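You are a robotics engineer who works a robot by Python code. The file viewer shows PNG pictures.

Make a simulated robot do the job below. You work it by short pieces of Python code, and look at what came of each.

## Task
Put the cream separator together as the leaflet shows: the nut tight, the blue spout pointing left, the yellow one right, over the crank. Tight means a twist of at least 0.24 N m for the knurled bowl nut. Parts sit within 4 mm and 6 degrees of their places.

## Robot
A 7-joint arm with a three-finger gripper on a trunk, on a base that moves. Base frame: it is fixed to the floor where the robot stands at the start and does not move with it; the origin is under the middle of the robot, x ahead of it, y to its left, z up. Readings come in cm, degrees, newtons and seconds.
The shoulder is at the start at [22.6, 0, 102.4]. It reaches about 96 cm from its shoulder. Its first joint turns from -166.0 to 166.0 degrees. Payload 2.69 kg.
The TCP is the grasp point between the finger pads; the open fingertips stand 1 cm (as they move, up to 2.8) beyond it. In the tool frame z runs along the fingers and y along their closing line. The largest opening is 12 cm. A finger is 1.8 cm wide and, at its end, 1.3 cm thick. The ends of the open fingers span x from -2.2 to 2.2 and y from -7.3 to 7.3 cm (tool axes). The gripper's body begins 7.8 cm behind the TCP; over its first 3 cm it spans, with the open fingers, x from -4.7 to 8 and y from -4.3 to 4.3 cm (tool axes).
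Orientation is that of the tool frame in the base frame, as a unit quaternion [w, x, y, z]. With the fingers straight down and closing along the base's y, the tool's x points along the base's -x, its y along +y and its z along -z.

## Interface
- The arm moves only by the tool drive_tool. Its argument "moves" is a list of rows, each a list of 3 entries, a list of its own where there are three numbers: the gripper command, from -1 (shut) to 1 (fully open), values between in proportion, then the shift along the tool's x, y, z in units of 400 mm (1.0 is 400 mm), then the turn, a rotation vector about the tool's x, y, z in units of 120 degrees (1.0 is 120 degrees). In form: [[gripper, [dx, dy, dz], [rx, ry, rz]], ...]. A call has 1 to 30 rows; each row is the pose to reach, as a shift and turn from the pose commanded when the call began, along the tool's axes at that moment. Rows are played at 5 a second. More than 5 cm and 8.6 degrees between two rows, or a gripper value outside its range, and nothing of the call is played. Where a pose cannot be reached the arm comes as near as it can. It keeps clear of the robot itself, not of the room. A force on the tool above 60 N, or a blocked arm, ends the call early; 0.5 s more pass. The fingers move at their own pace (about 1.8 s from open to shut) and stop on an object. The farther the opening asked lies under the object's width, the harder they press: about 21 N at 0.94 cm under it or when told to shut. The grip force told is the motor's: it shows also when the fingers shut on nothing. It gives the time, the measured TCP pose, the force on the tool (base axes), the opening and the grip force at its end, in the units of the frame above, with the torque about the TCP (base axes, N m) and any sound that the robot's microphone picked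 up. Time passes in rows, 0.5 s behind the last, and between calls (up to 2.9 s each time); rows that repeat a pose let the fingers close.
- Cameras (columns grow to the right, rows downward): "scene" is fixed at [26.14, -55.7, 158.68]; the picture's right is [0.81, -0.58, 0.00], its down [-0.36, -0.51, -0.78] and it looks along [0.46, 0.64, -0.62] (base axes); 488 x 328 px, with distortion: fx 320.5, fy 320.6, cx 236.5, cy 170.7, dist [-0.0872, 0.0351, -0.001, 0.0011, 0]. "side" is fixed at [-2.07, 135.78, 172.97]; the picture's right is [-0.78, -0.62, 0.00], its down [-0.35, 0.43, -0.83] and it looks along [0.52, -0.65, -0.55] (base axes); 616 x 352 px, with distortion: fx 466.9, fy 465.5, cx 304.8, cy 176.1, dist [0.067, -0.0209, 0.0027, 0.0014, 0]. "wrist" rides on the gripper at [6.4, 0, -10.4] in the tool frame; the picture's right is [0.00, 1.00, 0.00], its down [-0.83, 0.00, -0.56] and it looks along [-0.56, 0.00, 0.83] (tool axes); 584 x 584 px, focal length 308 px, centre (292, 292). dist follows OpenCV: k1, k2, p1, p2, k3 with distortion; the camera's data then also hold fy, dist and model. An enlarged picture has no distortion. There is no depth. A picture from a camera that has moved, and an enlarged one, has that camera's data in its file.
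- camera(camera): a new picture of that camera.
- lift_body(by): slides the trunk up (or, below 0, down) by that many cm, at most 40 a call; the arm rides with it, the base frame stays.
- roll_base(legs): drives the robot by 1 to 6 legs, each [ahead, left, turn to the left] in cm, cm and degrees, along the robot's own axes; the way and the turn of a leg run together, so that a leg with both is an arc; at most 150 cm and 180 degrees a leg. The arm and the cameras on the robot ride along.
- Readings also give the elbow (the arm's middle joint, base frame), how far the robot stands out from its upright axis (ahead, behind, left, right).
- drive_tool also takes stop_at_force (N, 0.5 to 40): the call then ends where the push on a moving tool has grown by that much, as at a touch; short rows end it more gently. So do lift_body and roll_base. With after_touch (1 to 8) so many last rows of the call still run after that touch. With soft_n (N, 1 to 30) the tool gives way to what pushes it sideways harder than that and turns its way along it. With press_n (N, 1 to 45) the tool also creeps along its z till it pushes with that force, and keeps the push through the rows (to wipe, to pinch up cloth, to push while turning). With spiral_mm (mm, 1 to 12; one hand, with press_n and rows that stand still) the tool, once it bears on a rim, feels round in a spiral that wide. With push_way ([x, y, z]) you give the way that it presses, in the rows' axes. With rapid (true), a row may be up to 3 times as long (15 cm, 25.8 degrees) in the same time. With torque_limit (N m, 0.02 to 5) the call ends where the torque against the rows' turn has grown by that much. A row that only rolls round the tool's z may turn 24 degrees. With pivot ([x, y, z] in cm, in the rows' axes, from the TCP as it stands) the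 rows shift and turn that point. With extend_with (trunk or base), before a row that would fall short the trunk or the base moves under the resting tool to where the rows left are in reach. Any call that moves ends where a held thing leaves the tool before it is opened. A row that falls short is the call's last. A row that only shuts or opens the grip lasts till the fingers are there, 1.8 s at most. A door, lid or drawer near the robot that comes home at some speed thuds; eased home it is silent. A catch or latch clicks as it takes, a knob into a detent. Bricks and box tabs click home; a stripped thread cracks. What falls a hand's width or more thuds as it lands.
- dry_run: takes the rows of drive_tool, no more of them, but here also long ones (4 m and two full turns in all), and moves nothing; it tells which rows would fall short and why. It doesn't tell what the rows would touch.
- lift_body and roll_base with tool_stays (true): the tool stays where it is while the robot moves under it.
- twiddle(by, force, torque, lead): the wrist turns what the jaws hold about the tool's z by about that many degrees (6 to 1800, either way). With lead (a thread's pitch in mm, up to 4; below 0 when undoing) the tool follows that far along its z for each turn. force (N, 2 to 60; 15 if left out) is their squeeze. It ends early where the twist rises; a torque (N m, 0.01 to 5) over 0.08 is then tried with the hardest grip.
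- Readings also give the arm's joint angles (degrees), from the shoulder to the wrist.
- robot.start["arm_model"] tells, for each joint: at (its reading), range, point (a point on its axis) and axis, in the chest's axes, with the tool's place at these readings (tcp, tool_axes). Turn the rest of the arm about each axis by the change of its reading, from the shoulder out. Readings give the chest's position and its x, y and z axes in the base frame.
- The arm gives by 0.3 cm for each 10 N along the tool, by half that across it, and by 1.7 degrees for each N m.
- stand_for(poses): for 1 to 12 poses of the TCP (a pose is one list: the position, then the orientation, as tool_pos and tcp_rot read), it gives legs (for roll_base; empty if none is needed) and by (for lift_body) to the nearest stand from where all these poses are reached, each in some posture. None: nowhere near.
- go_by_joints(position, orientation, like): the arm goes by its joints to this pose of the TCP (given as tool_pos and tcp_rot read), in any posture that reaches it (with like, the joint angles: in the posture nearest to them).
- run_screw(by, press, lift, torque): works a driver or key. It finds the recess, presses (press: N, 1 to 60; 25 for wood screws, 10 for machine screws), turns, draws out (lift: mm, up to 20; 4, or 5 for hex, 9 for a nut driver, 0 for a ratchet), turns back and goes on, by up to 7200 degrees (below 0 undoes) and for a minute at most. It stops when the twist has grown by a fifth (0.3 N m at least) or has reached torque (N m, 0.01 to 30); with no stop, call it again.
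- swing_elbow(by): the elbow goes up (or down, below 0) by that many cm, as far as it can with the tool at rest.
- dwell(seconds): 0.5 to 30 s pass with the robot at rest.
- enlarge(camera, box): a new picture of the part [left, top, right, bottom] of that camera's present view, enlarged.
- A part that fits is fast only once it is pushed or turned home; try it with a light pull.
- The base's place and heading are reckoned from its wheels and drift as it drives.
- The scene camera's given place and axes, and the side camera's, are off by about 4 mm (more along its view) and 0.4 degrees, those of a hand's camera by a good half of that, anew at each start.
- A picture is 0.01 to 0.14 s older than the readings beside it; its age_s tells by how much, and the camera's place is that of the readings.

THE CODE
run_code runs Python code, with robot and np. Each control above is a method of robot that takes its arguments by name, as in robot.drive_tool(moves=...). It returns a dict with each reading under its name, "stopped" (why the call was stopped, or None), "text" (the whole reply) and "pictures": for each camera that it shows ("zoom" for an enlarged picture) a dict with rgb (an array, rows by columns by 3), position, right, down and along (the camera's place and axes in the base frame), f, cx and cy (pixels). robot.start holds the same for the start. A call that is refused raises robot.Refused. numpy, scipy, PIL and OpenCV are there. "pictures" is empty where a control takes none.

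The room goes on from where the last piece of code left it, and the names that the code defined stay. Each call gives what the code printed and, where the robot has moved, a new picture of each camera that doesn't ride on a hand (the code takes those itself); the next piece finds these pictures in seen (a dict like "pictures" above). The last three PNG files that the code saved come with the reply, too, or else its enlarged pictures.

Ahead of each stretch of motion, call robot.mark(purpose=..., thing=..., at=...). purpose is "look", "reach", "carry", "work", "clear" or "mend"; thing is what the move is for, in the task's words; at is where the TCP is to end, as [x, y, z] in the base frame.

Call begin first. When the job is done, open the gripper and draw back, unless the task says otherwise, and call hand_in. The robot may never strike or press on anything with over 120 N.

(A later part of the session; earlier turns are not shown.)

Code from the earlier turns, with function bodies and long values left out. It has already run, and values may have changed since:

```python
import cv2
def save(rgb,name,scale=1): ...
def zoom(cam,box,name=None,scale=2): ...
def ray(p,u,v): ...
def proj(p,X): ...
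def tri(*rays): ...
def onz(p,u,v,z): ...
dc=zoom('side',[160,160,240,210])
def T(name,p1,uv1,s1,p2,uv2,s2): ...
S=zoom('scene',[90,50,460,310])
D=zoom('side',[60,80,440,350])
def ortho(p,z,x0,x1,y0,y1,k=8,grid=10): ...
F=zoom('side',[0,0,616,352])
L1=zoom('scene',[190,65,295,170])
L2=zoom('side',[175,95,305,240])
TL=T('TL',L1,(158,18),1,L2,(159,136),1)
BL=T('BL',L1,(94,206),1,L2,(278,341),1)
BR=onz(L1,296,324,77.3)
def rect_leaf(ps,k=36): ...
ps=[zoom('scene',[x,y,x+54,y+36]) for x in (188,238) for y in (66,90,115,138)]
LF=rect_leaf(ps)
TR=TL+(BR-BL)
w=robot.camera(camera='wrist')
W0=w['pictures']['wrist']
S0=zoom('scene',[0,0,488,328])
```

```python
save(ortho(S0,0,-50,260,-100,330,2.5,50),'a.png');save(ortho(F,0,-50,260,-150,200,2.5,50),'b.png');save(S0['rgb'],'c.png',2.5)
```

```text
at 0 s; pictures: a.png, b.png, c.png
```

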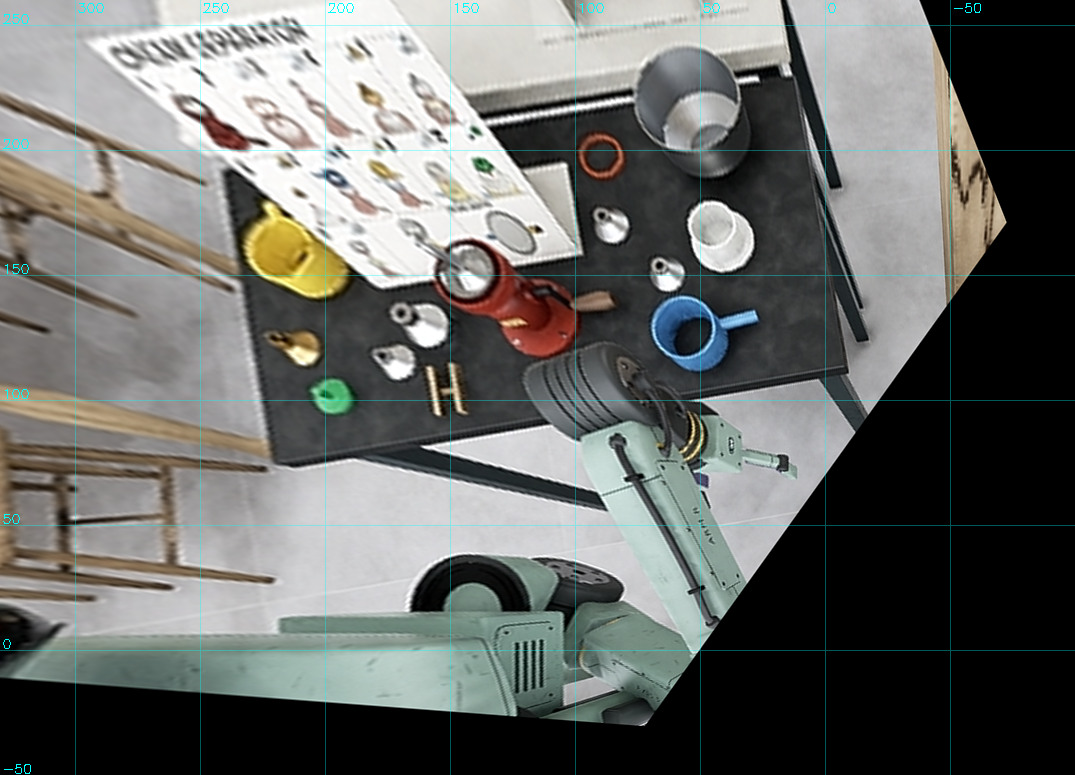

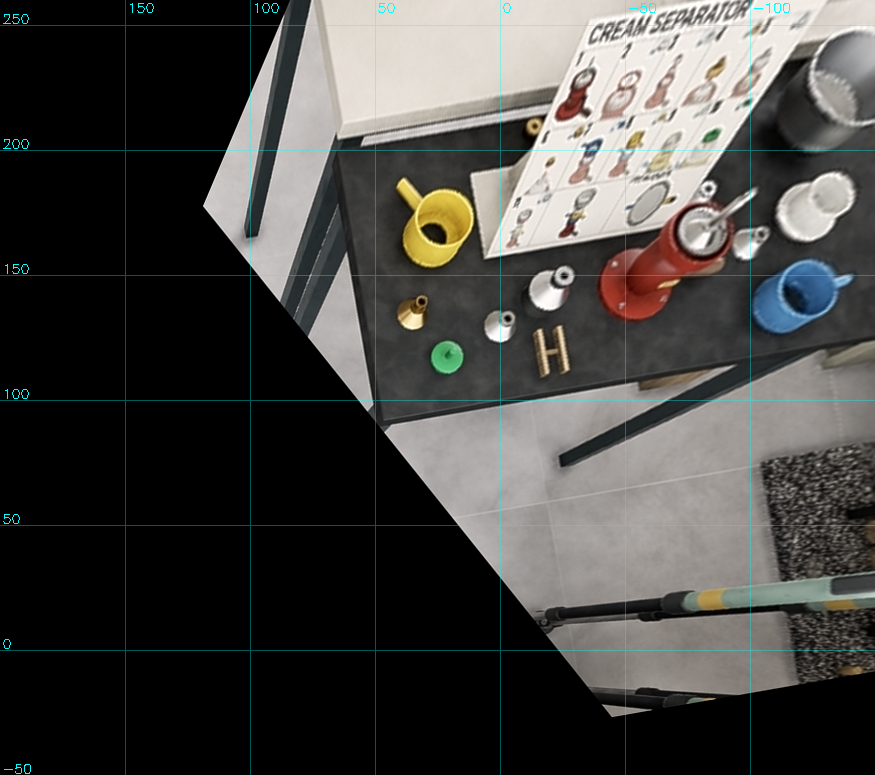

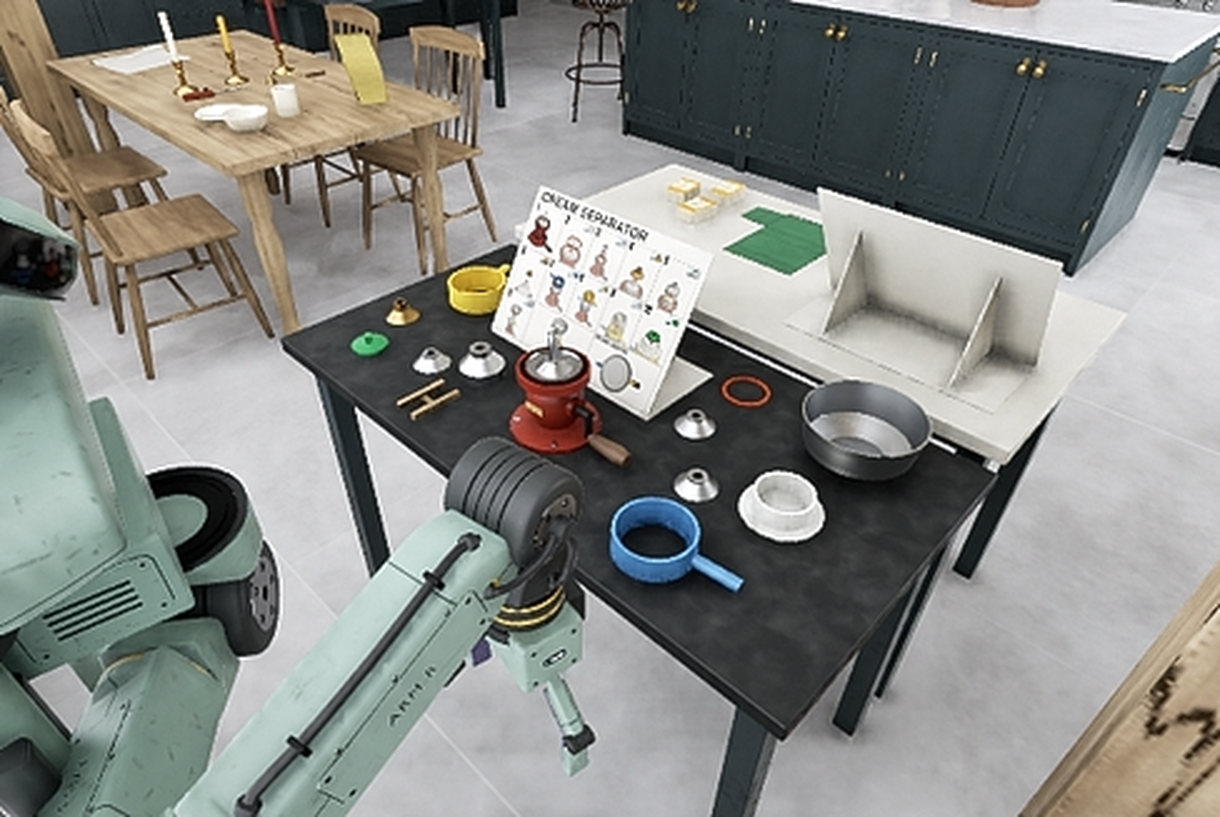

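```python
CAM={'scene':robot.start['pictures']['scene'],'side':robot.start['pictures']['side']}
print({k:v for k,v in CAM['scene'].items() if k!='rgb'})
def projd(p,X):
    X=np.atleast_2d(X)-np.array(p['position']);z=X@p['along'];x=X@p['right']/z;y=X@p['down']/z
    if 'dist' in p:
        k1,k2,p1,p2,k3=p['dist'];r2=x*x+y*y;s=1+k1*r2+k2*r2**2+k3*r2**3
        x,y=x*s+2*p1*x*y+p2*(r2+2*x*x),y*s+p1*(r2+2*y*y)+2*p2*x*y
    return np.stack([p['cx']+p['f']*x,p['cy']+p.get('fy',p['f'])*y],-1)
def zoom_at(cam,X,half,p=None):
    p=p or CAM[cam];u,v=projd(p,X)[0];z=(np.array(X)-p['position'])@p['along'];h,w=p['rgb'].shape[:2]
    hv=half*p['f']/z;hu=hv*w/h
    box=[max(0,u-hu),max(0,v-hv),min(w,u+hu),min(h,v+hv)]
    return zoom(cam,[int(round(b)) for b in box])
def tile(ims,cols,name,scale=1):
    h=max(i.shape[0] for i in ims);w=max(i.shape[1] for i in ims);rows=-(-len(ims)//cols)
    out=np.zeros((rows*h,cols*w,3),np.uint8)
    for k,i in enumerate(ims): out[k//cols*h:k//cols*h+i.shape[0],k%cols*w:k%cols*w+i.shape[1]]=i
    save(out,name,scale)
Zs=zoom_at('scene',[80.4,30.8,91],7);Zd=zoom_at('side',[80.4,30.8,91],7)
save(Zs['rgb'],'a.png',3);save(Zd['rgb'],'b.png',2.5)
Z={}
for n,X,h in [('ring',[114.3,19,77.5],5),('discB',[89.75,5.3,78.5],4),('brass',[74.3,79.8,79],4.5),('hood',[77.55,51.5,80],5.5),('green',[64.2,72.65,78.5],4.5),('white',[96,-6.7,79],6.5)]:
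    Z[n]=zoom_at('scene',X,h)
tile([Z[n]['rgb'] for n in Z],2,'c.png',1.5)
```

```text
{'position': array([ 26.14, -55.7 , 158.68]), 'right': array([ 0.8121, -0.5836,  0.    ]), 'down': array([-0.3636, -0.506 , -0.7822]), 'along': array([ 0.4564,  0.6352, -0.6231]), 'f': 320.5, 'cx': 236.5, 'cy': 170.7, 'fy': 320.6, 'dist': array([-0.0872,  0.0351, -0.001 ,  0.0011,  0.    ]), 'model': 'radial', 'age_s': 0.051}
at 0 s; pictures: a.png, b.png, c.png
```

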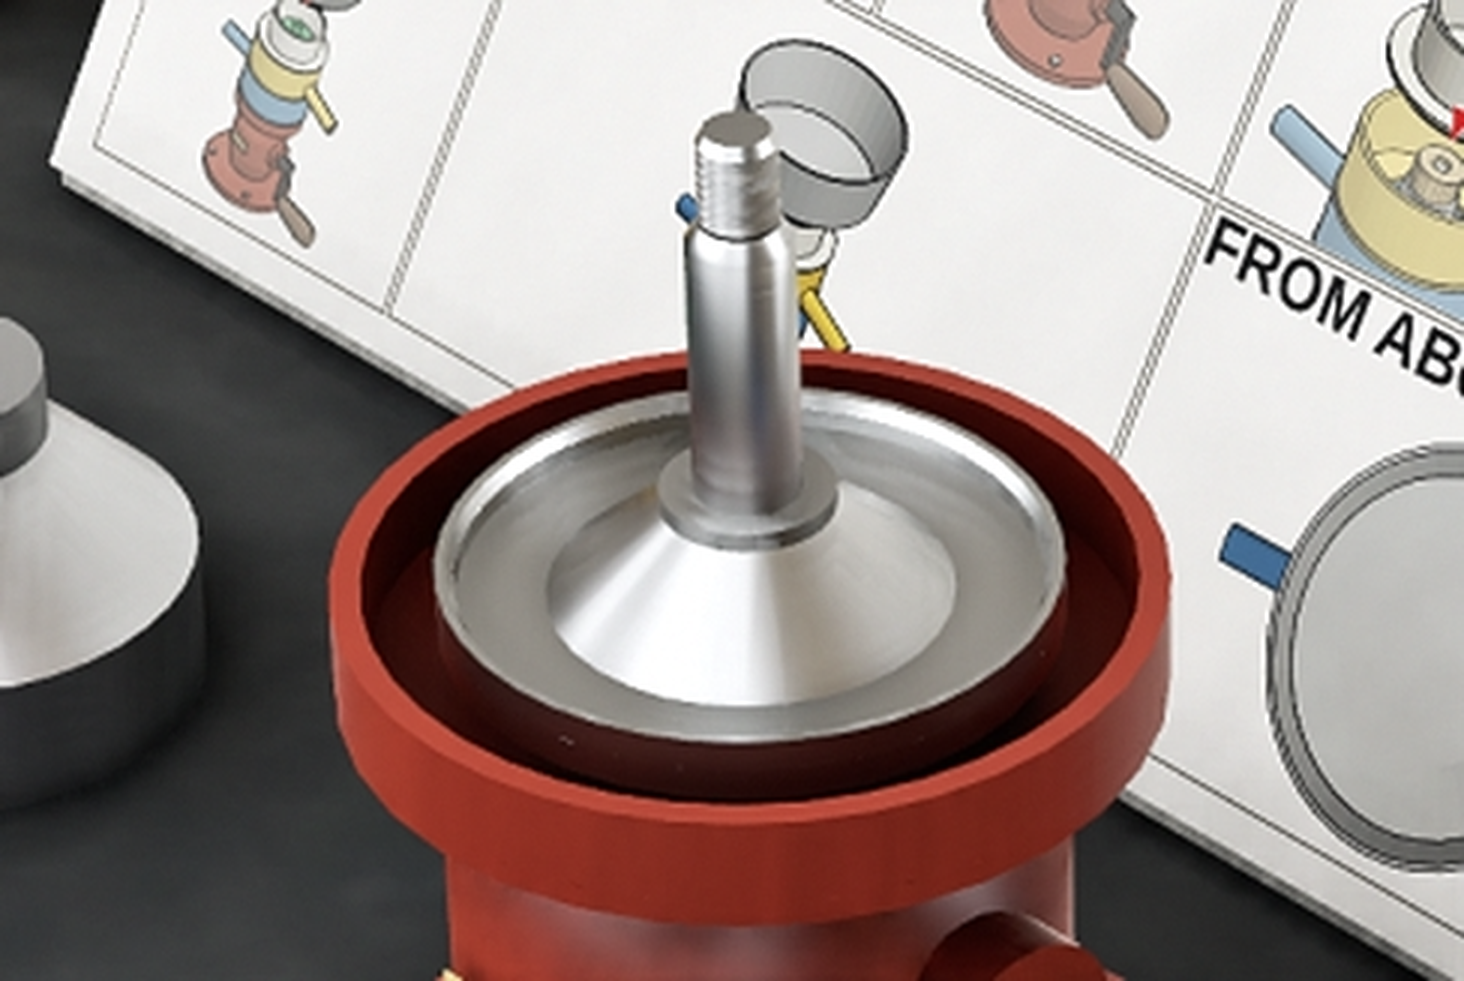

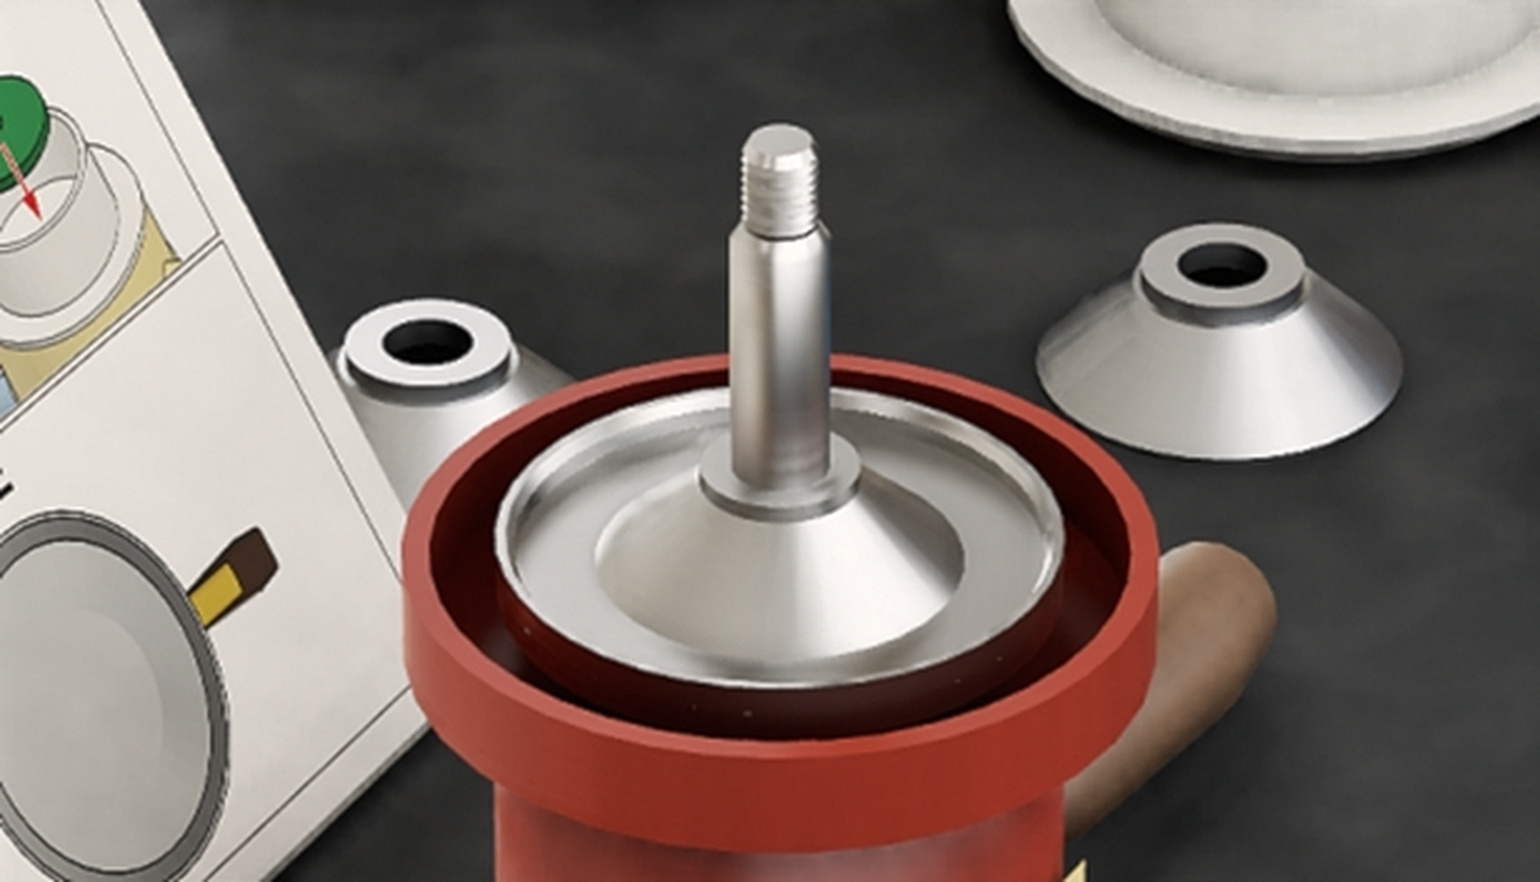

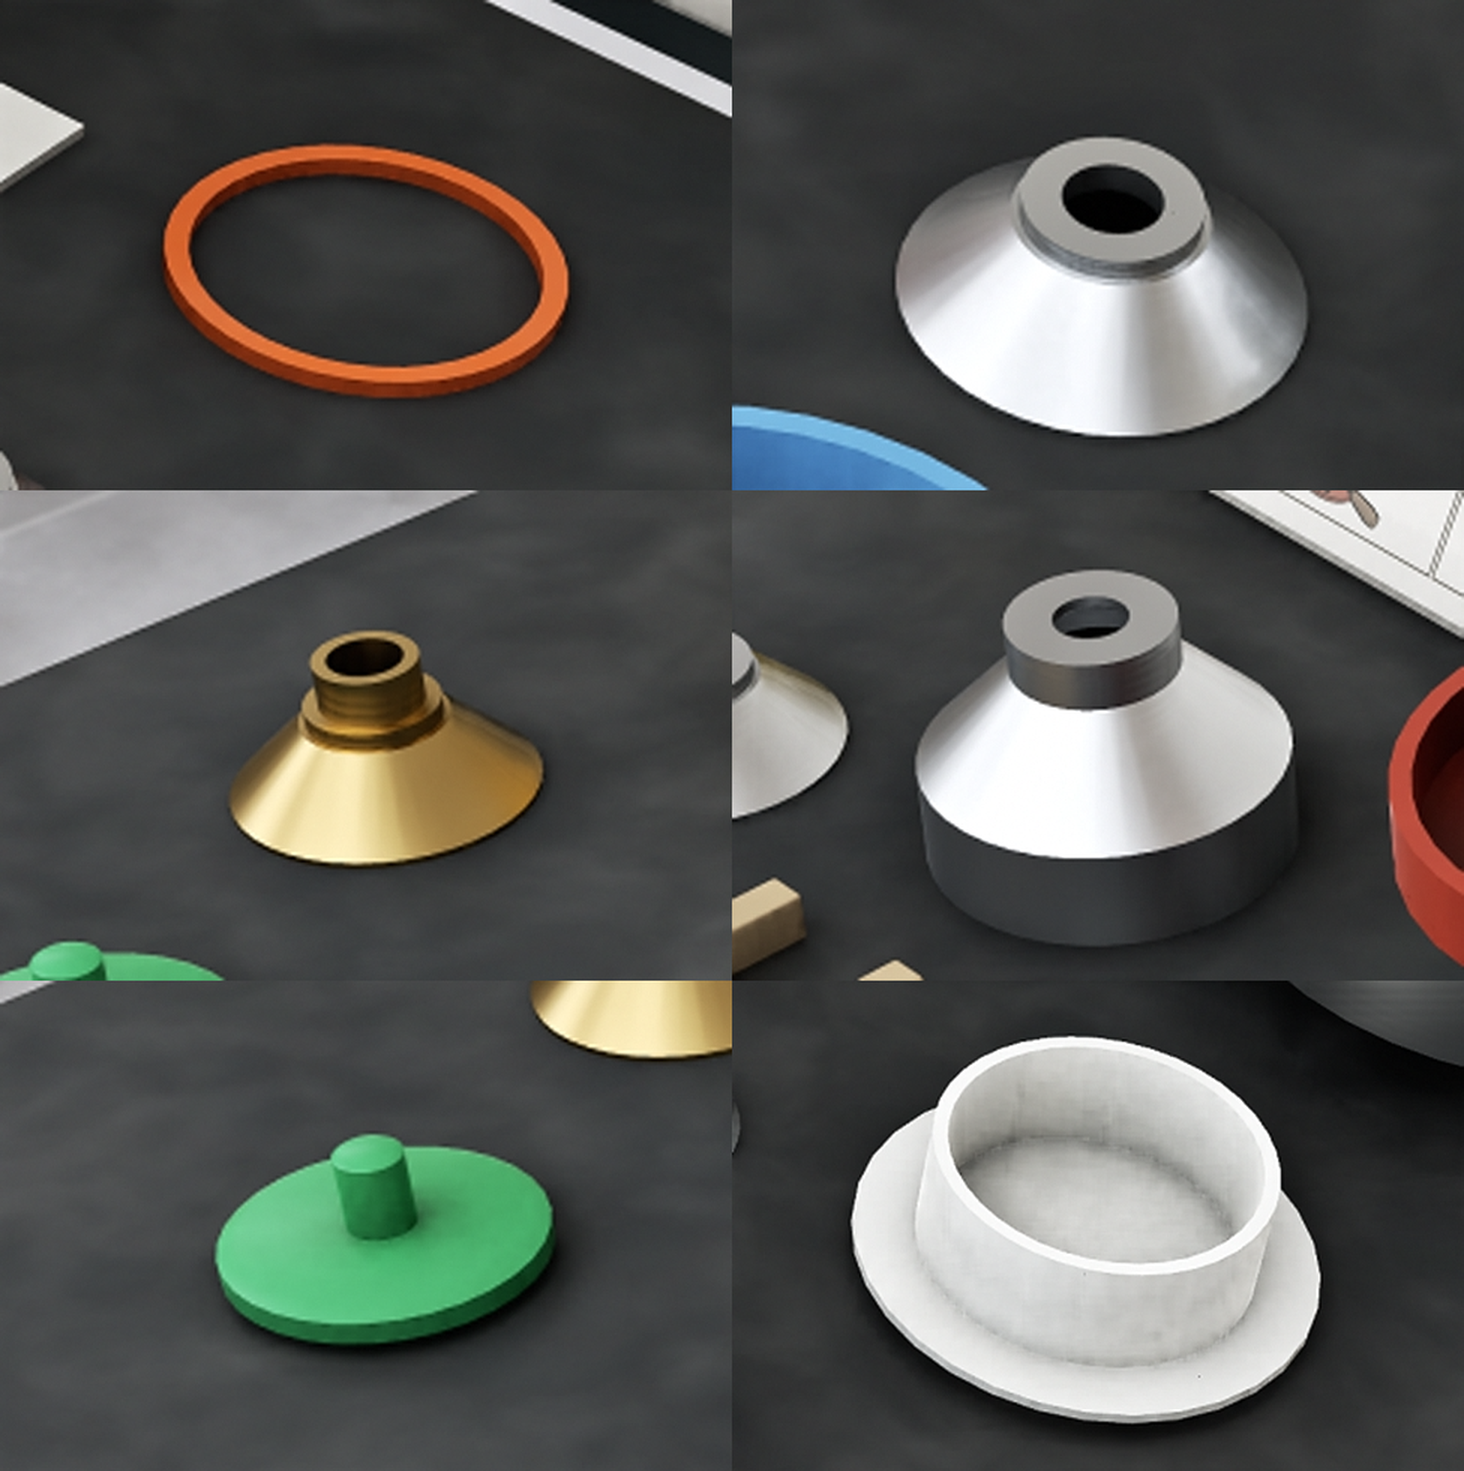

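```python
from scipy.optimize import least_squares
def circ_z(p,pts,z,s=1,off=(0,0)):
    P=np.array([onz(p,(u-off[0])/s,(v-off[1])/s,z)[:2] for u,v in pts])
    c=np.linalg.lstsq(np.c_[2*P,np.ones(len(P))],(P**2).sum(1),rcond=None)[0]
    r=np.sqrt(c[2]+c[0]**2+c[1]**2);return c[:2],r
def circ_ax(p,pts,ax,s=1,off=(0,0),r=None):
    def f(q):
        P=np.array([onz(p,(u-off[0])/s,(v-off[1])/s,q[0])[:2] for u,v in pts]);return np.linalg.norm(P-ax,axis=1)-(r or q[1])
    o=np.array(p['position']);m=np.mean(pts,0);_,d=ray(p,(m[0]-off[0])/s,(m[1]-off[1])/s);z0=o[2]+d[2]*np.linalg.norm(ax-o[:2])/np.linalg.norm(d[:2])
    return least_squares(f,[z0+(1 if r else 0),2]).x.round(2)
ax,r=circ_z(Zs,[(330,590),(1170,570),(750,824),(690,350),(440,742),(1065,738)],89.3,3);print('housing',ax,r)
ax2,r=circ_z(Zd,[(403,550),(1158,550),(780,757),(728,354)],89.3,2.5);print('housing side',ax2,r)
for n,pts in dict(hin=[(361,585),(1139,570),(750,803),(690,366)],bowlrim=[(434,570),(1068,555),(750,745),(690,390)],cone=[(548,590),(955,580),(750,706)],collar=[(657,492),(837,485),(748,538)],top=[(702,132),(771,128),(736,111),(737,149)]).items(): print(n,circ_ax(Zs,pts,ax,3))
print('hous bottom',circ_ax(Zs,[(750,925)],ax,3,r=r))
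d=np.linalg.norm(np.r_[ax,93]-Zs['position']);print('shaft',(799-686)/3*d/Zs['f'],'thread',(780-695)/3*d/Zs['f'])
ZT=77.2
c,r=circ_z(Z['ring'],[(164,245),(570,280),(335,144),(395,382)],ZT+.5,1.5);print('ring',c,r,circ_z(Z['ring'],[(189,245),(544,280),(335,158),(395,366)],ZT+.5,1.5)[1],circ_ax(Z['ring'],[(395,398)],c,1.5,r=r))
o=(732,0);p=Z['discB'];c,r=circ_z(p,[(895,280),(1308,310),(1120,437),(960,385),(1260,395)],ZT,1.5,o);print('disc',c,r,circ_ax(p,[(1020,195),(1205,203),(1108,136),(1115,263)],c,1.5,o),circ_ax(p,[(1062,197),(1163,200),(1110,163),(1113,234)],c,1.5,o),circ_ax(p,[(1011,210),(1211,222),(1112,285)],c,1.5,o))
o=(0,490.5);p=Z['brass'];c,r=circ_z(p,[(229,803),(544,768),(360,864),(480,838),(270,848)],ZT,1.5,o);print('brass',c,r,circ_ax(p,[(309,662),(419,651),(368,630),(360,684)],c,1.5,o),circ_ax(p,[(326,660),(403,653),(366,638),(362,676)],c,1.5,o),circ_ax(p,[(301,707),(441,692),(368,736)],c,1.5,o))
o=(732,490.5);p=Z['hood'];c,r=circ_z(p,[(916,765),(1293,740),(1095,858),(980,834),(1230,825)],ZT+2.5,1.5,o);print('hood',c,r,circ_ax(p,[(1100,946)],c,1.5,o,r=r),circ_ax(p,[(1003,622),(1179,612),(1093,569),(1088,667)],c,1.5,o),circ_ax(p,[(1052,619),(1130,615),(1091,595),(1090,639)],c,1.5,o),circ_ax(p,[(1007,668),(1182,657),(1092,710)],c,1.5,o))
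o=(0,981);p=Z['green'];c,r=circ_z(p,[(216,1255),(553,1215),(345,1325),(430,1146)],ZT+.6,1.5,o);print('green',c,r,circ_ax(p,[(345,1344)],c,1.5,o,r=r),circ_ax(p,[(330,1158),(404,1150),(368,1134),(365,1174)],c,1.5,o))
o=(732,981);p=Z['white'];c,r=circ_z(p,[(852,1215),(1320,1285),(1125,1415),(930,1345),(1270,1378)],ZT+.6,1.5,o);print('white',c,r,circ_ax(p,[(1125,1423)],c,1.5,o,r=r),circ_ax(p,[(933,1128),(1281,1180),(1075,1036),(1140,1276)],c,1.5,o),circ_ax(p,[(947,1130),(1266,1178),(1075,1046),(1140,1264)],c,1.5,o))
for n,X,h in [('blue',[75.8,-4,79.5],8),('yellow',[91.4,77,80],7),('tank',[115,-5,82],11)]:
    Z[n]=zoom_at('scene',X,h);Z[n+'2']=zoom_at('side',X,h)
tile([Z[n]['rgb'] for n in ['blue','blue2','yellow','yellow2','tank','tank2']],2,'a.png',1.5)
```

```text
housing [80.74929504 30.98238383] 6.095569474863328
housing side [79.83246473 31.16658738] 6.067734333958778
hin [89.31  5.66]
bowlrim [89.56  4.61]
cone [89.05  2.96]
collar [90.81  1.29]
top [96.78  0.5 ]
hous bottom [78.52  2.  ]
shaft 1.6183716898182603 thread 1.217359235704001
ring [113.67966661  18.49294597] 4.235826201008467 3.703740670301272 [77.28  2.  ]
disc [89.97015724  5.35976207] 3.4634092998611825 [79.33  1.56] [79.34  0.86] [78.92  1.67]
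brass [74.80488603 80.39182594] 3.5091228223862982 [80.46  1.22] [80.46  0.86] [79.32  1.55]
hood [77.84645619 51.43849287] 4.203981379487841 [77.3  2. ] [83.24  1.97] [83.25  0.88] [82.07  1.94]
green [64.62380023 73.20285951] 3.521594057565928 [77.31  2.  ] [79.8   0.79]
white [96.40354338 -6.40932809] 6.2452313455548465 [77.46  2.  ] [81.23  4.58] [81.24  4.18]
at 0 s; pictures: a.png
```

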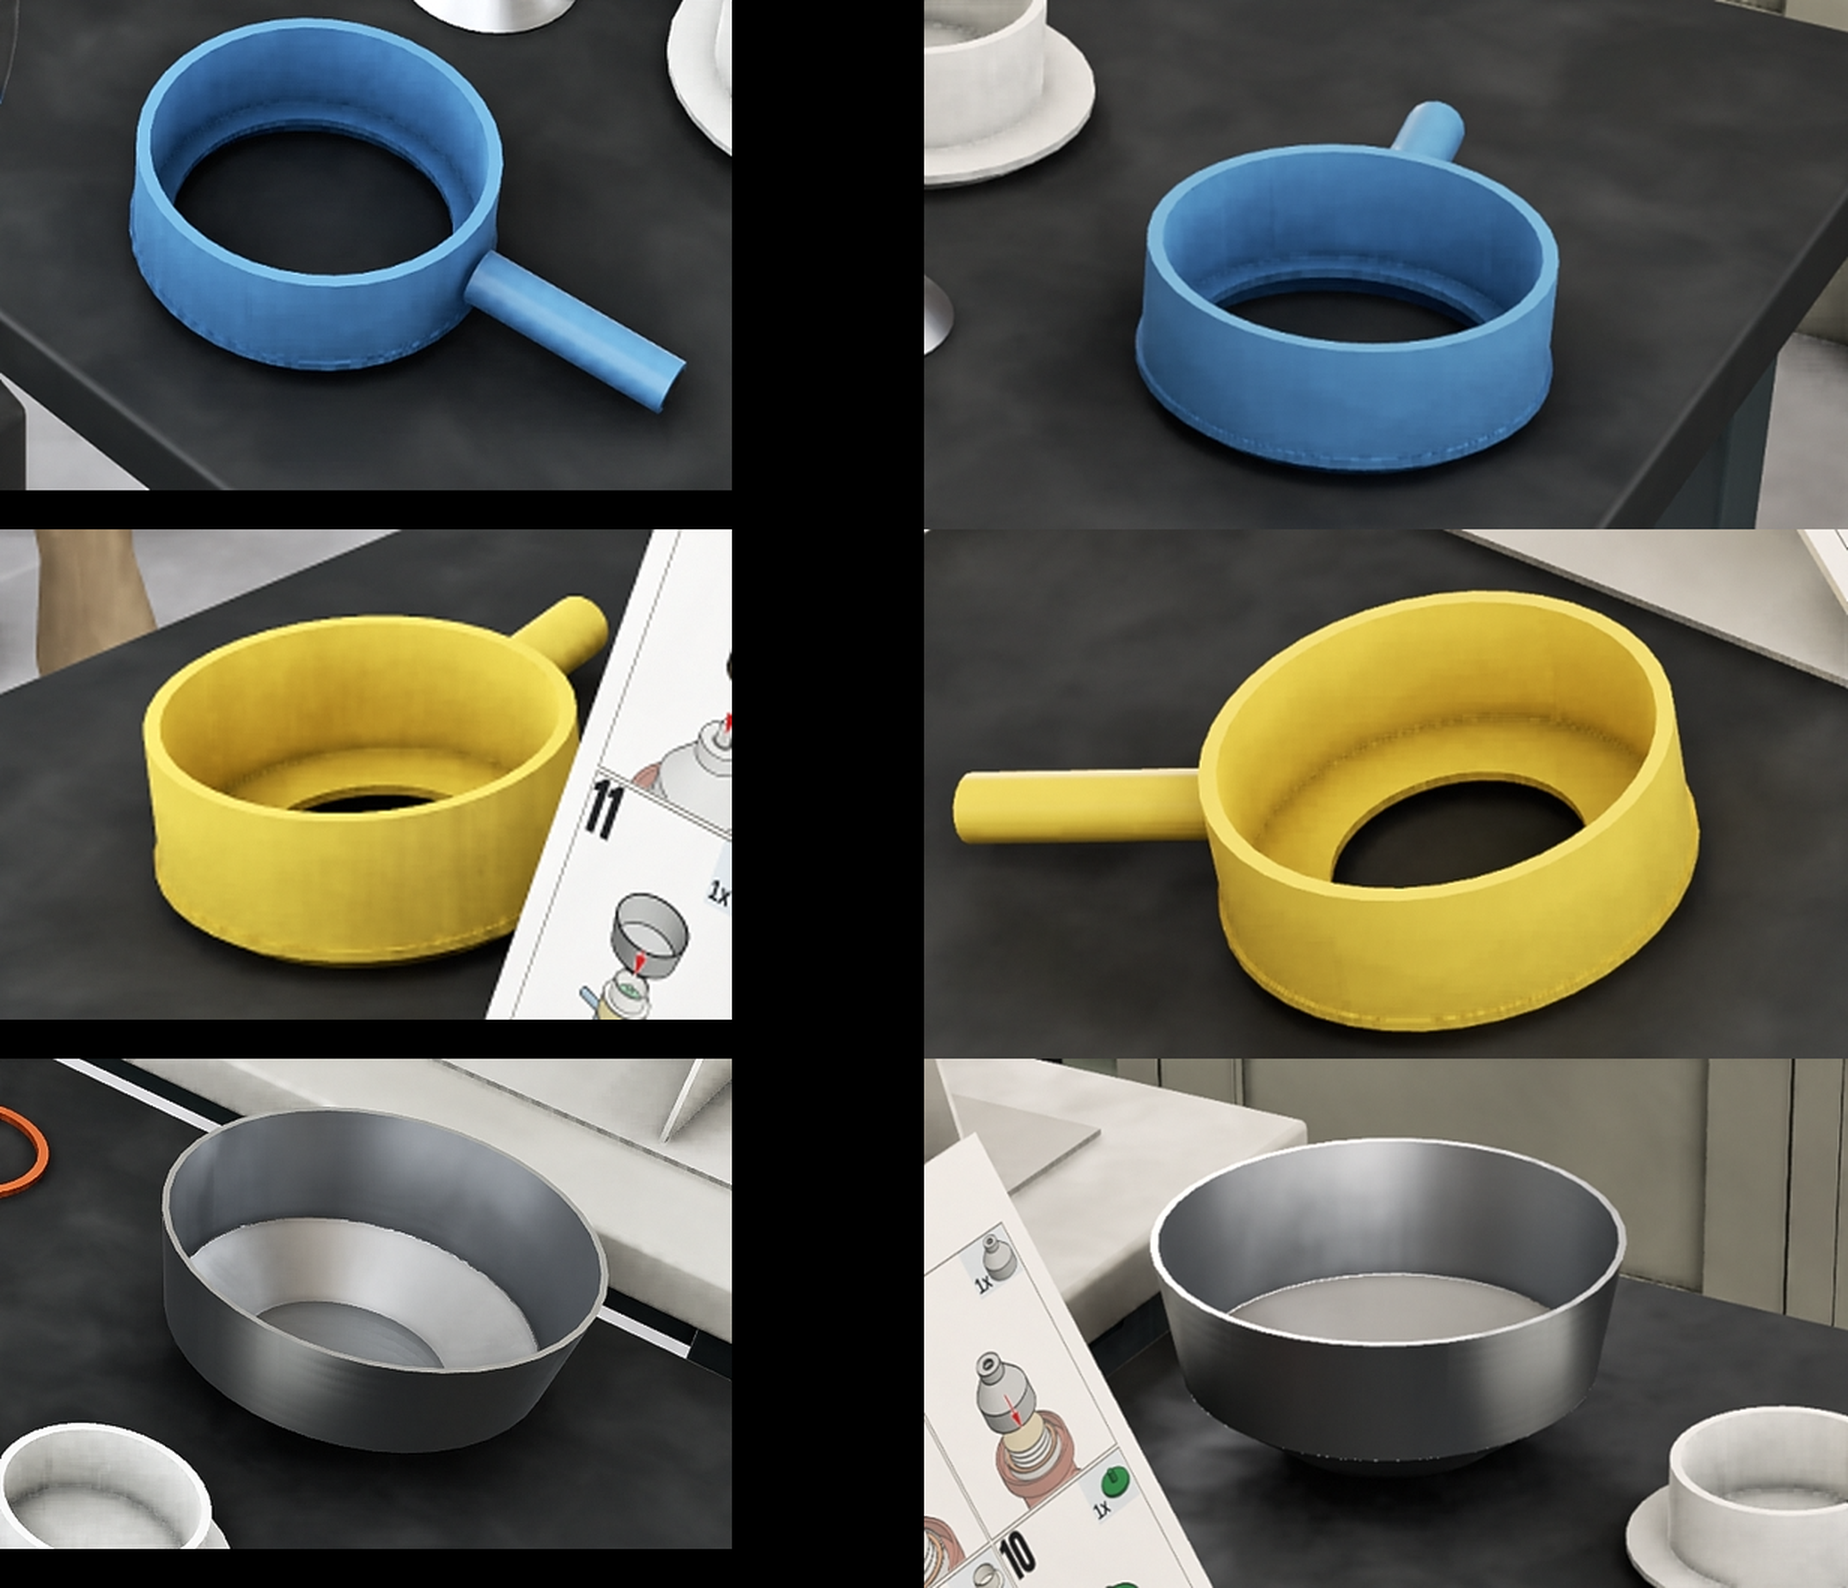

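```python
from scipy.spatial.transform import Rotation as Rot, Slerp
AM=robot.start['arm_model']
def fk(q,chest=np.zeros(3),C=np.eye(3)):
    R=np.eye(3);t=np.zeros(3);pts=[]
    for i in range(7):
        p=np.array(AM['point'][i]);a=np.array(AM['axis'][i]);a/=np.linalg.norm(a)
        pts.append(R@p+t)
        Ri=Rot.from_rotvec(a*np.radians(q[i]-AM['at'][i])).as_matrix()
        t=R@(p-Ri@p)+t;R=R@Ri
    return chest+C@(R@AM['tcp']+t),C@R@np.array(AM['tool_axes']).T,chest+np.array(pts)@C.T
def q2R(q): return Rot.from_quat([q[1],q[2],q[3],q[0]]).as_matrix()
def R2q(R): x,y,z,w=Rot.from_matrix(R).as_quat();return [w,x,y,z]
def Rz(a): return Rot.from_euler('z',a,degrees=True).as_matrix()
def down(yaw): return Rz(yaw)@np.diag([-1.,1,-1])
def yaw_of(R): return np.degrees(np.arctan2(-R[0,1],R[1,1]))
print(np.linalg.norm(np.subtract(AM['point'][3],AM['point'][1])),np.linalg.norm(np.subtract(AM['point'][5],AM['point'][3])))
r=robot.dry_run(moves=[[1,[-0.5,0.3,0.2],[0,0,0]]]);print(r)
poses=[[113.7,18.5,79.3]+R2q(down(60)),[80.4,30.8,103]+R2q(down(40)),[80.4,30.8,92]+R2q(down(40)),[74.3,79.8,82]+R2q(down(60)),[89.75,5.3,82]+R2q(down(10))]
print(robot.stand_for(poses=poses))
p=Z['blue'];c,r=circ_z(p,[(136,148),(503,160),(305,17),(335,286)],81.6,1.5);print('blue',c,r,circ_ax(p,[(150,148),(488,160),(305,27),(335,275)],c,1.5),circ_ax(p,[(129,228),(330,371),(470,308)],c,1.5))
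T('blue tip',Z['blue'],(673,388),1.5,Z['blue2'],(1438-924,123),1.5)
T('yel tip',Z['yellow'],(583,619-529.5),1.5,Z['yellow2'],(964-924,807-529.5),1.5)
o=(0,529.5);p=Z['yellow'];c,r=circ_z(p,[(143,730),(578,700),(385,615),(335,821)],82,1.5,o);print('yellow',c,r)
o=(0,1059);p=Z['tank'];c,r=circ_z(p,[(162,1205),(608,1275),(330,1107),(440,1373)],85.75,1.5,o);print('tank',c,r,circ_ax(p,[(166,1320),(400,1452),(530,1405),(250,1410)],c,1.5,o),circ_ax(p,[(192,1255),(320,1218),(460,1255),(538,1350)],c,1.5,o),circ_ax(p,[(260,1316),(330,1301),(400,1321),(443,1365)],c,1.5,o))
o=(924,1059);p=Z['tank2'];c,r=circ_z(p,[(1150,1243),(1626,1240),(1388,1138),(1385,1346)],85.75,1.5,o);print('tank',c,r,circ_ax(p,[(1183,1380),(1597,1378),(1390,1460),(1250,1438)],c,1.5,o),circ_ax(p,[(1390,1476),(1300,1460),(1480,1460)],c,1.5,o))
```

```text
36.17763535666752 36.175828946964025
{'stopped': None, 'text': 'every row is in reach', 'every row is in reach': '', 'pictures': {}}
{'stopped': None, 'text': 'legs: [[37.5, 30.0, 0.0]]\nby: -10.0', 'legs': [[37.5, 30.0, 0.0]], 'by': -10.0, 'pictures': {}}
blue [76.1136008  -1.10294863] 6.117193334664772 [81.58  5.64] [77.61  6.24]
blue tip [ 80.21 -13.94  78.65] [0.22 0.22]
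yel tip [101.82  83.39  78.67] [0.51 0.51]
yellow [91.16252819 76.81091859] 6.189951853891879
tank [115.46838193  -4.63587199] 9.746063508631098 [80.07  8.55] [80.28  8.2 ] [77.9   4.64]
tank [114.93379018  -5.18606871] 9.764880593230146 [80.1  8.7] [77.74  5.63]
at 0 s; pictures: scene, side
```

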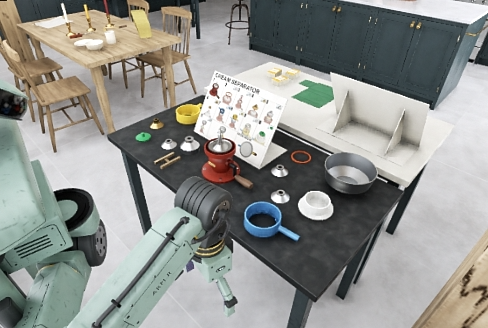

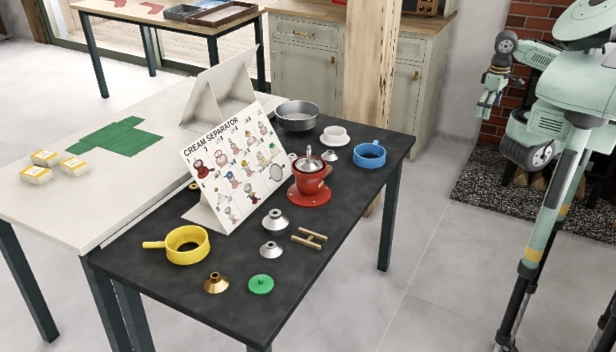

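```python
ST={}
def upd(r,cmd=None,quiet=False):
    ST['r']=r;ST['p']=np.array(r['tool_pos'],float);ST['R']=q2R(r['tcp_rot'])
    if cmd is None or r['stopped']: ST['cp'],ST['cR']=ST['p'].copy(),ST['R'].copy()
    else: ST['cp'],ST['cR']=cmd
    if not quiet:
        print('t',r['time'],'stop',r['stopped'],'pos',r['tool_pos'],'yaw %.1f'%yaw_of(ST['R']),'z',ST['R'][:,2].round(4),'F',r['wrist_force'],'T',r['ft_torque'],'open',r['opening'],r['finger_force'])
        print('  q',r['joint angles'],'elbow',r['elbow'],'base',r['robot x, y, heading'],'chest',r['chest position'])
        ex={k:v for k,v in r.items() if k not in robot.start}
        if ex: print('  ',ex)
    return r
ST['g']=12.
upd(robot.start)
def wpic(box=None):
    p=robot.camera(camera='wrist')['pictures']['wrist'] if box is None else zoom('wrist',[int(round(b)) for b in box])
    p=dict(p);p['tp']=ST['p'].copy();p['tR']=ST['R'].copy();p['open']=ST['r']['opening'];return p
Wopen=[wpic([40,230,180,370]),wpic([400,200,580,380])]
robot.mark(purpose='reach',thing='sealing ring',at=[72,4.5,100])
r=upd(robot.roll_base(legs=[[27.8,19.3,9.9]]))
W1=wpic();save(W1['rgb'],'a.png',1.5)
print(ST['R'].T@(W1['position']-ST['p']),ST['R'].T@W1['right'],ST['R'].T@W1['along'])
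```

```text
t 0.0 stop None pos [42.43, -24.52, 100.05] yaw 0.1 z [ 0.  0. -1.] F [0.0, -0.7, -0.6] T [0.03, -0.01, 0.01] open 12.01 0.0
  q [117.3, 101.4, -57.8, 127.9, 119.9, -106.9, 18.4] elbow [9.16, -32.41, 111.26] base [0.21, 0.01, -0.2] chest [12.63, -0.05, 102.5]
t 2.5 stop None pos [71.88, 4.66, 99.96] yaw 9.9 z [ 0.  0. -1.] F [0.3, 0.1, -0.2] T [0.0, 0.0, -0.05] open 12.01 0.0
  q [117.3, 101.4, -57.8, 127.9, 119.9, -106.9, 18.4] elbow [40.73, -8.73, 111.3] base [26.06, 21.72, 9.6] chest [38.28, 23.92, 102.43]
[  6.34004174   0.13881887 -10.47      ] [ 4.65632512e-03  9.99998839e-01 -4.00000000e-04] [-0.55550543  0.00282102  0.8315    ]
at 2 s; pictures: scene, side, a.png
```

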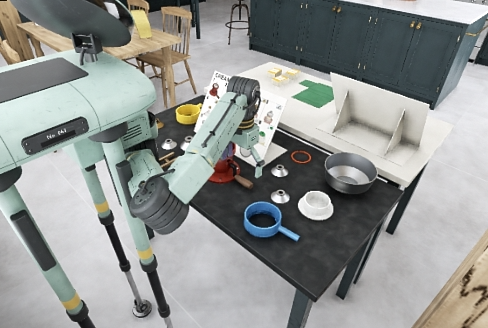

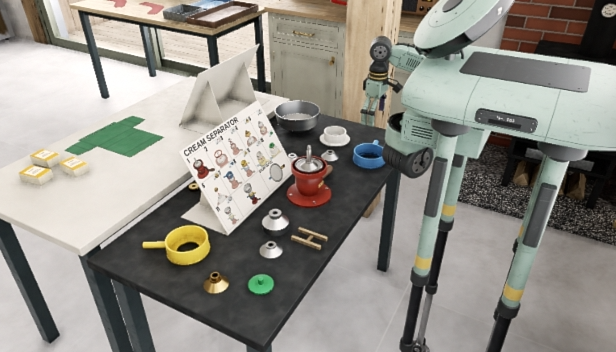

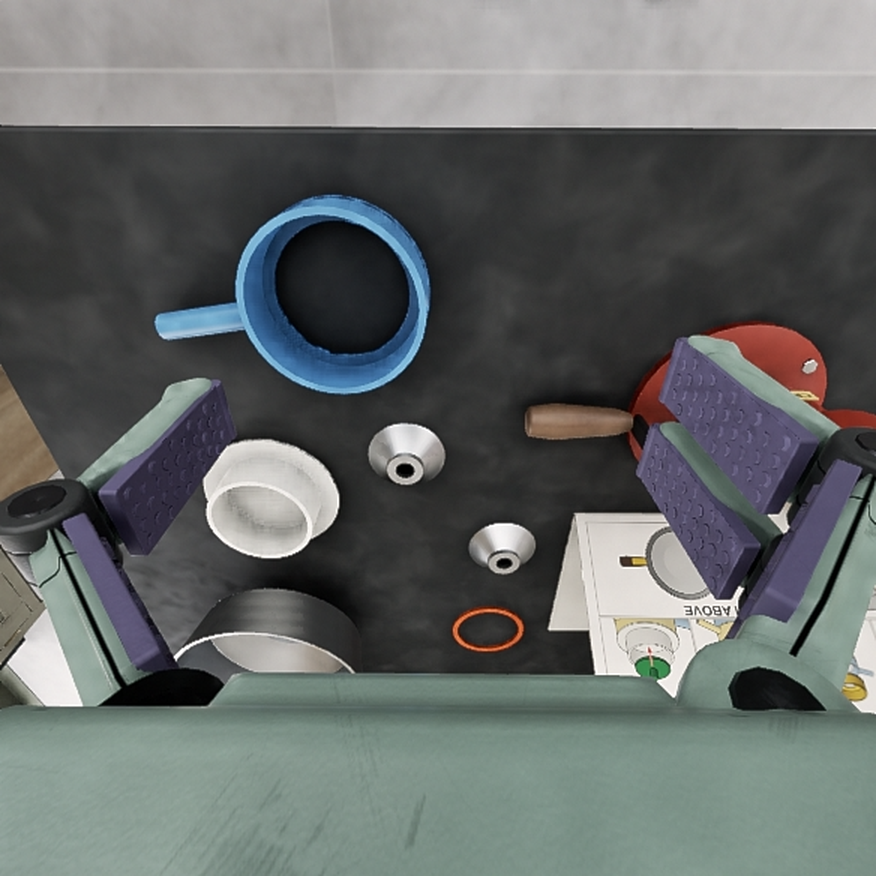

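```python
from scipy.ndimage import map_coordinates, gaussian_filter
def cpts(c,z,r,a): return np.stack([c[0]+r*np.cos(a),c[1]+r*np.sin(a),np.full(len(a),z)],-1)
def edges(p,c,z,r,w=6,pol=0,chan=None,n=120,thr=4,mask=None,arc=None):
    im=p['rgb'].astype(float)
    if chan is not None: im=(im@np.array(chan,float))[...,None]
    im=gaussian_filter(im,(0.8,0.8,0))
    a=np.linspace(0,2*np.pi,n,endpoint=False) if arc is None else np.radians(np.linspace(arc[0],arc[1],n))
    uv=proj(p,cpts(c,z,r,a));t=proj(p,cpts(c,z,r,a+.01))-uv;t/=np.linalg.norm(t,axis=1)[:,None]
    nr=np.c_[t[:,1],-t[:,0]];nr*=np.sign(((proj(p,cpts(c,z,r*1.01,a))-uv)*nr).sum(1))[:,None]
    s=np.arange(-w,w+.01,.25);out=[];H,W=im.shape[:2]
    for u,nn in zip(uv,nr):
        q=u+s[:,None]*nn
        if q[:,0].min()<2 or q[:,1].min()<2 or q[:,0].max()>W-2 or q[:,1].max()>H-2: continue
        if mask is not None and mask[q[:,1].astype(int),q[:,0].astype(int)].any(): continue
        v=np.stack([map_coordinates(im[...,k],[q[:,1]-.5,q[:,0]-.5],order=1) for k in range(im.shape[2])],-1)
        g=gaussian_filter(np.gradient(v,axis=0)*4,(2,0))
        m=np.linalg.norm(g,axis=1)/np.sqrt(g.shape[1]) if pol==0 else pol*g.mean(1)
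        i=np.argmax(m)
        if m[i]>thr and 1<i<len(s)-2: out.append(q[i])
    return np.array(out).reshape(-1,2)
def onz_many(p,uv,z):
    d=np.array(p['along'])+np.outer((uv[:,0]-p['cx'])/p['f'],p['right'])+np.outer((uv[:,1]-p['cy'])/p['f'],p['down'])
    o=np.array(p['position']);return o+d*((z-o[2])/d[:,2])[:,None]
def fitc(p,c,z,r,free='r',ws=(10,4,2.5),**kw):
    c=np.array(c[:2],float)
    for w in ws:
        E=edges(p,c,z,r,w,**kw)
        if len(E)<8: return dict(c=c,z=z,r=r,E=E,n=0,rms=9,p=p)
        def f(q):
            zz=q[2] if free=='z' else z;rr=q[2] if free=='r' else r
            return np.linalg.norm(onz_many(p,E,zz)[:,:2]-q[:2],axis=1)-rr
        s=least_squares(f,[c[0],c[1],z if free=='z' else r],loss='soft_l1',f_scale=.03)
        s=least_squares(f,s.x,loss='cauchy',f_scale=.03);c=s.x[:2]
        if free=='z': z=s.x[2]
        if free=='r': r=s.x[2]
    e=np.abs(s.fun);k=e<max(.03,3*np.median(e))
    return dict(c=c,z=z,r=r,E=E[k],n=int(k.sum()),rms=float(np.sqrt(np.mean(e[k]**2))),p=p)
def pf(n,f): print(n,'c',f['c'].round(2),'z %.2f r %.3f n %d rms %.3f'%(f['z'],f['r'],f['n'],f['rms']));return f
def draw(p,fits=(),circles=(),pts=(),s=1):
    im=cv2.resize(np.ascontiguousarray(p['rgb']),None,fx=s,fy=s,interpolation=cv2.INTER_CUBIC);a=np.linspace(0,2*np.pi,90)
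    for f in fits:
        for u in f['E']: cv2.circle(im,tuple(((u*s-.5)*16).astype(int)),16,(0,255,0),-1,16,4)
    for c,z,r in circles: cv2.polylines(im,[((proj(p,cpts(c,z,r,a))*s-.5)*16).astype(np.int32)],False,(255,0,255),1,16,4)
    for X in pts: cv2.drawMarker(im,tuple((proj(p,X)[0]*s).astype(int)),(0,255,255),0,10,1)
    return im
def wzoom(X,half,p=None):
    p=p or wpic();u,v=proj(p,X)[0];h=half*p['f']/((np.array(X)-p['position'])@p['along']);h=min(max(h,48),292)
    u=np.clip(u,h,584-h);v=np.clip(v,h,584-h)
    return wpic([u-h,v-h,u+h,v+h])
OBS=[];ims=[]
for n,uv,z,r,half,kw in [('ring',(488,629),77.65,4.24,6,dict(chan=[1,0,-1],pol=-1,arc=(-70,90))),('discC',(504,562),79.33,.86,4,dict(pol=1)),('discB',(404,470),79.33,.86,4,dict(pol=1)),('blue',(332,299),81.6,5.64,8,dict(pol=1)),('white',(259,520),81.23,4.18,8,dict(pol=1))]:
    X=onz(W1,uv[0]/1.5,uv[1]/1.5,z);p=wzoom(X,half,W1);f=pf(n,fitc(p,X,z,r,**kw));OBS.append((n,f));ims.append(draw(p,[f]))
tile(ims,3,'a.png')
```

```text
ring c [113.14  18.25] z 77.65 r 4.116 n 120 rms 0.009
discC c [99.6  16.45] z 79.33 r 0.835 n 120 rms 0.004
discB c [89.83  5.22] z 79.33 r 0.832 n 120 rms 0.003
blue c [76.19 -1.17] z 81.60 r 5.498 n 120 rms 0.008
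white c [96.11 -6.44] z 81.23 r 4.070 n 120 rms 0.012
at 2 s; pictures: a.png
```

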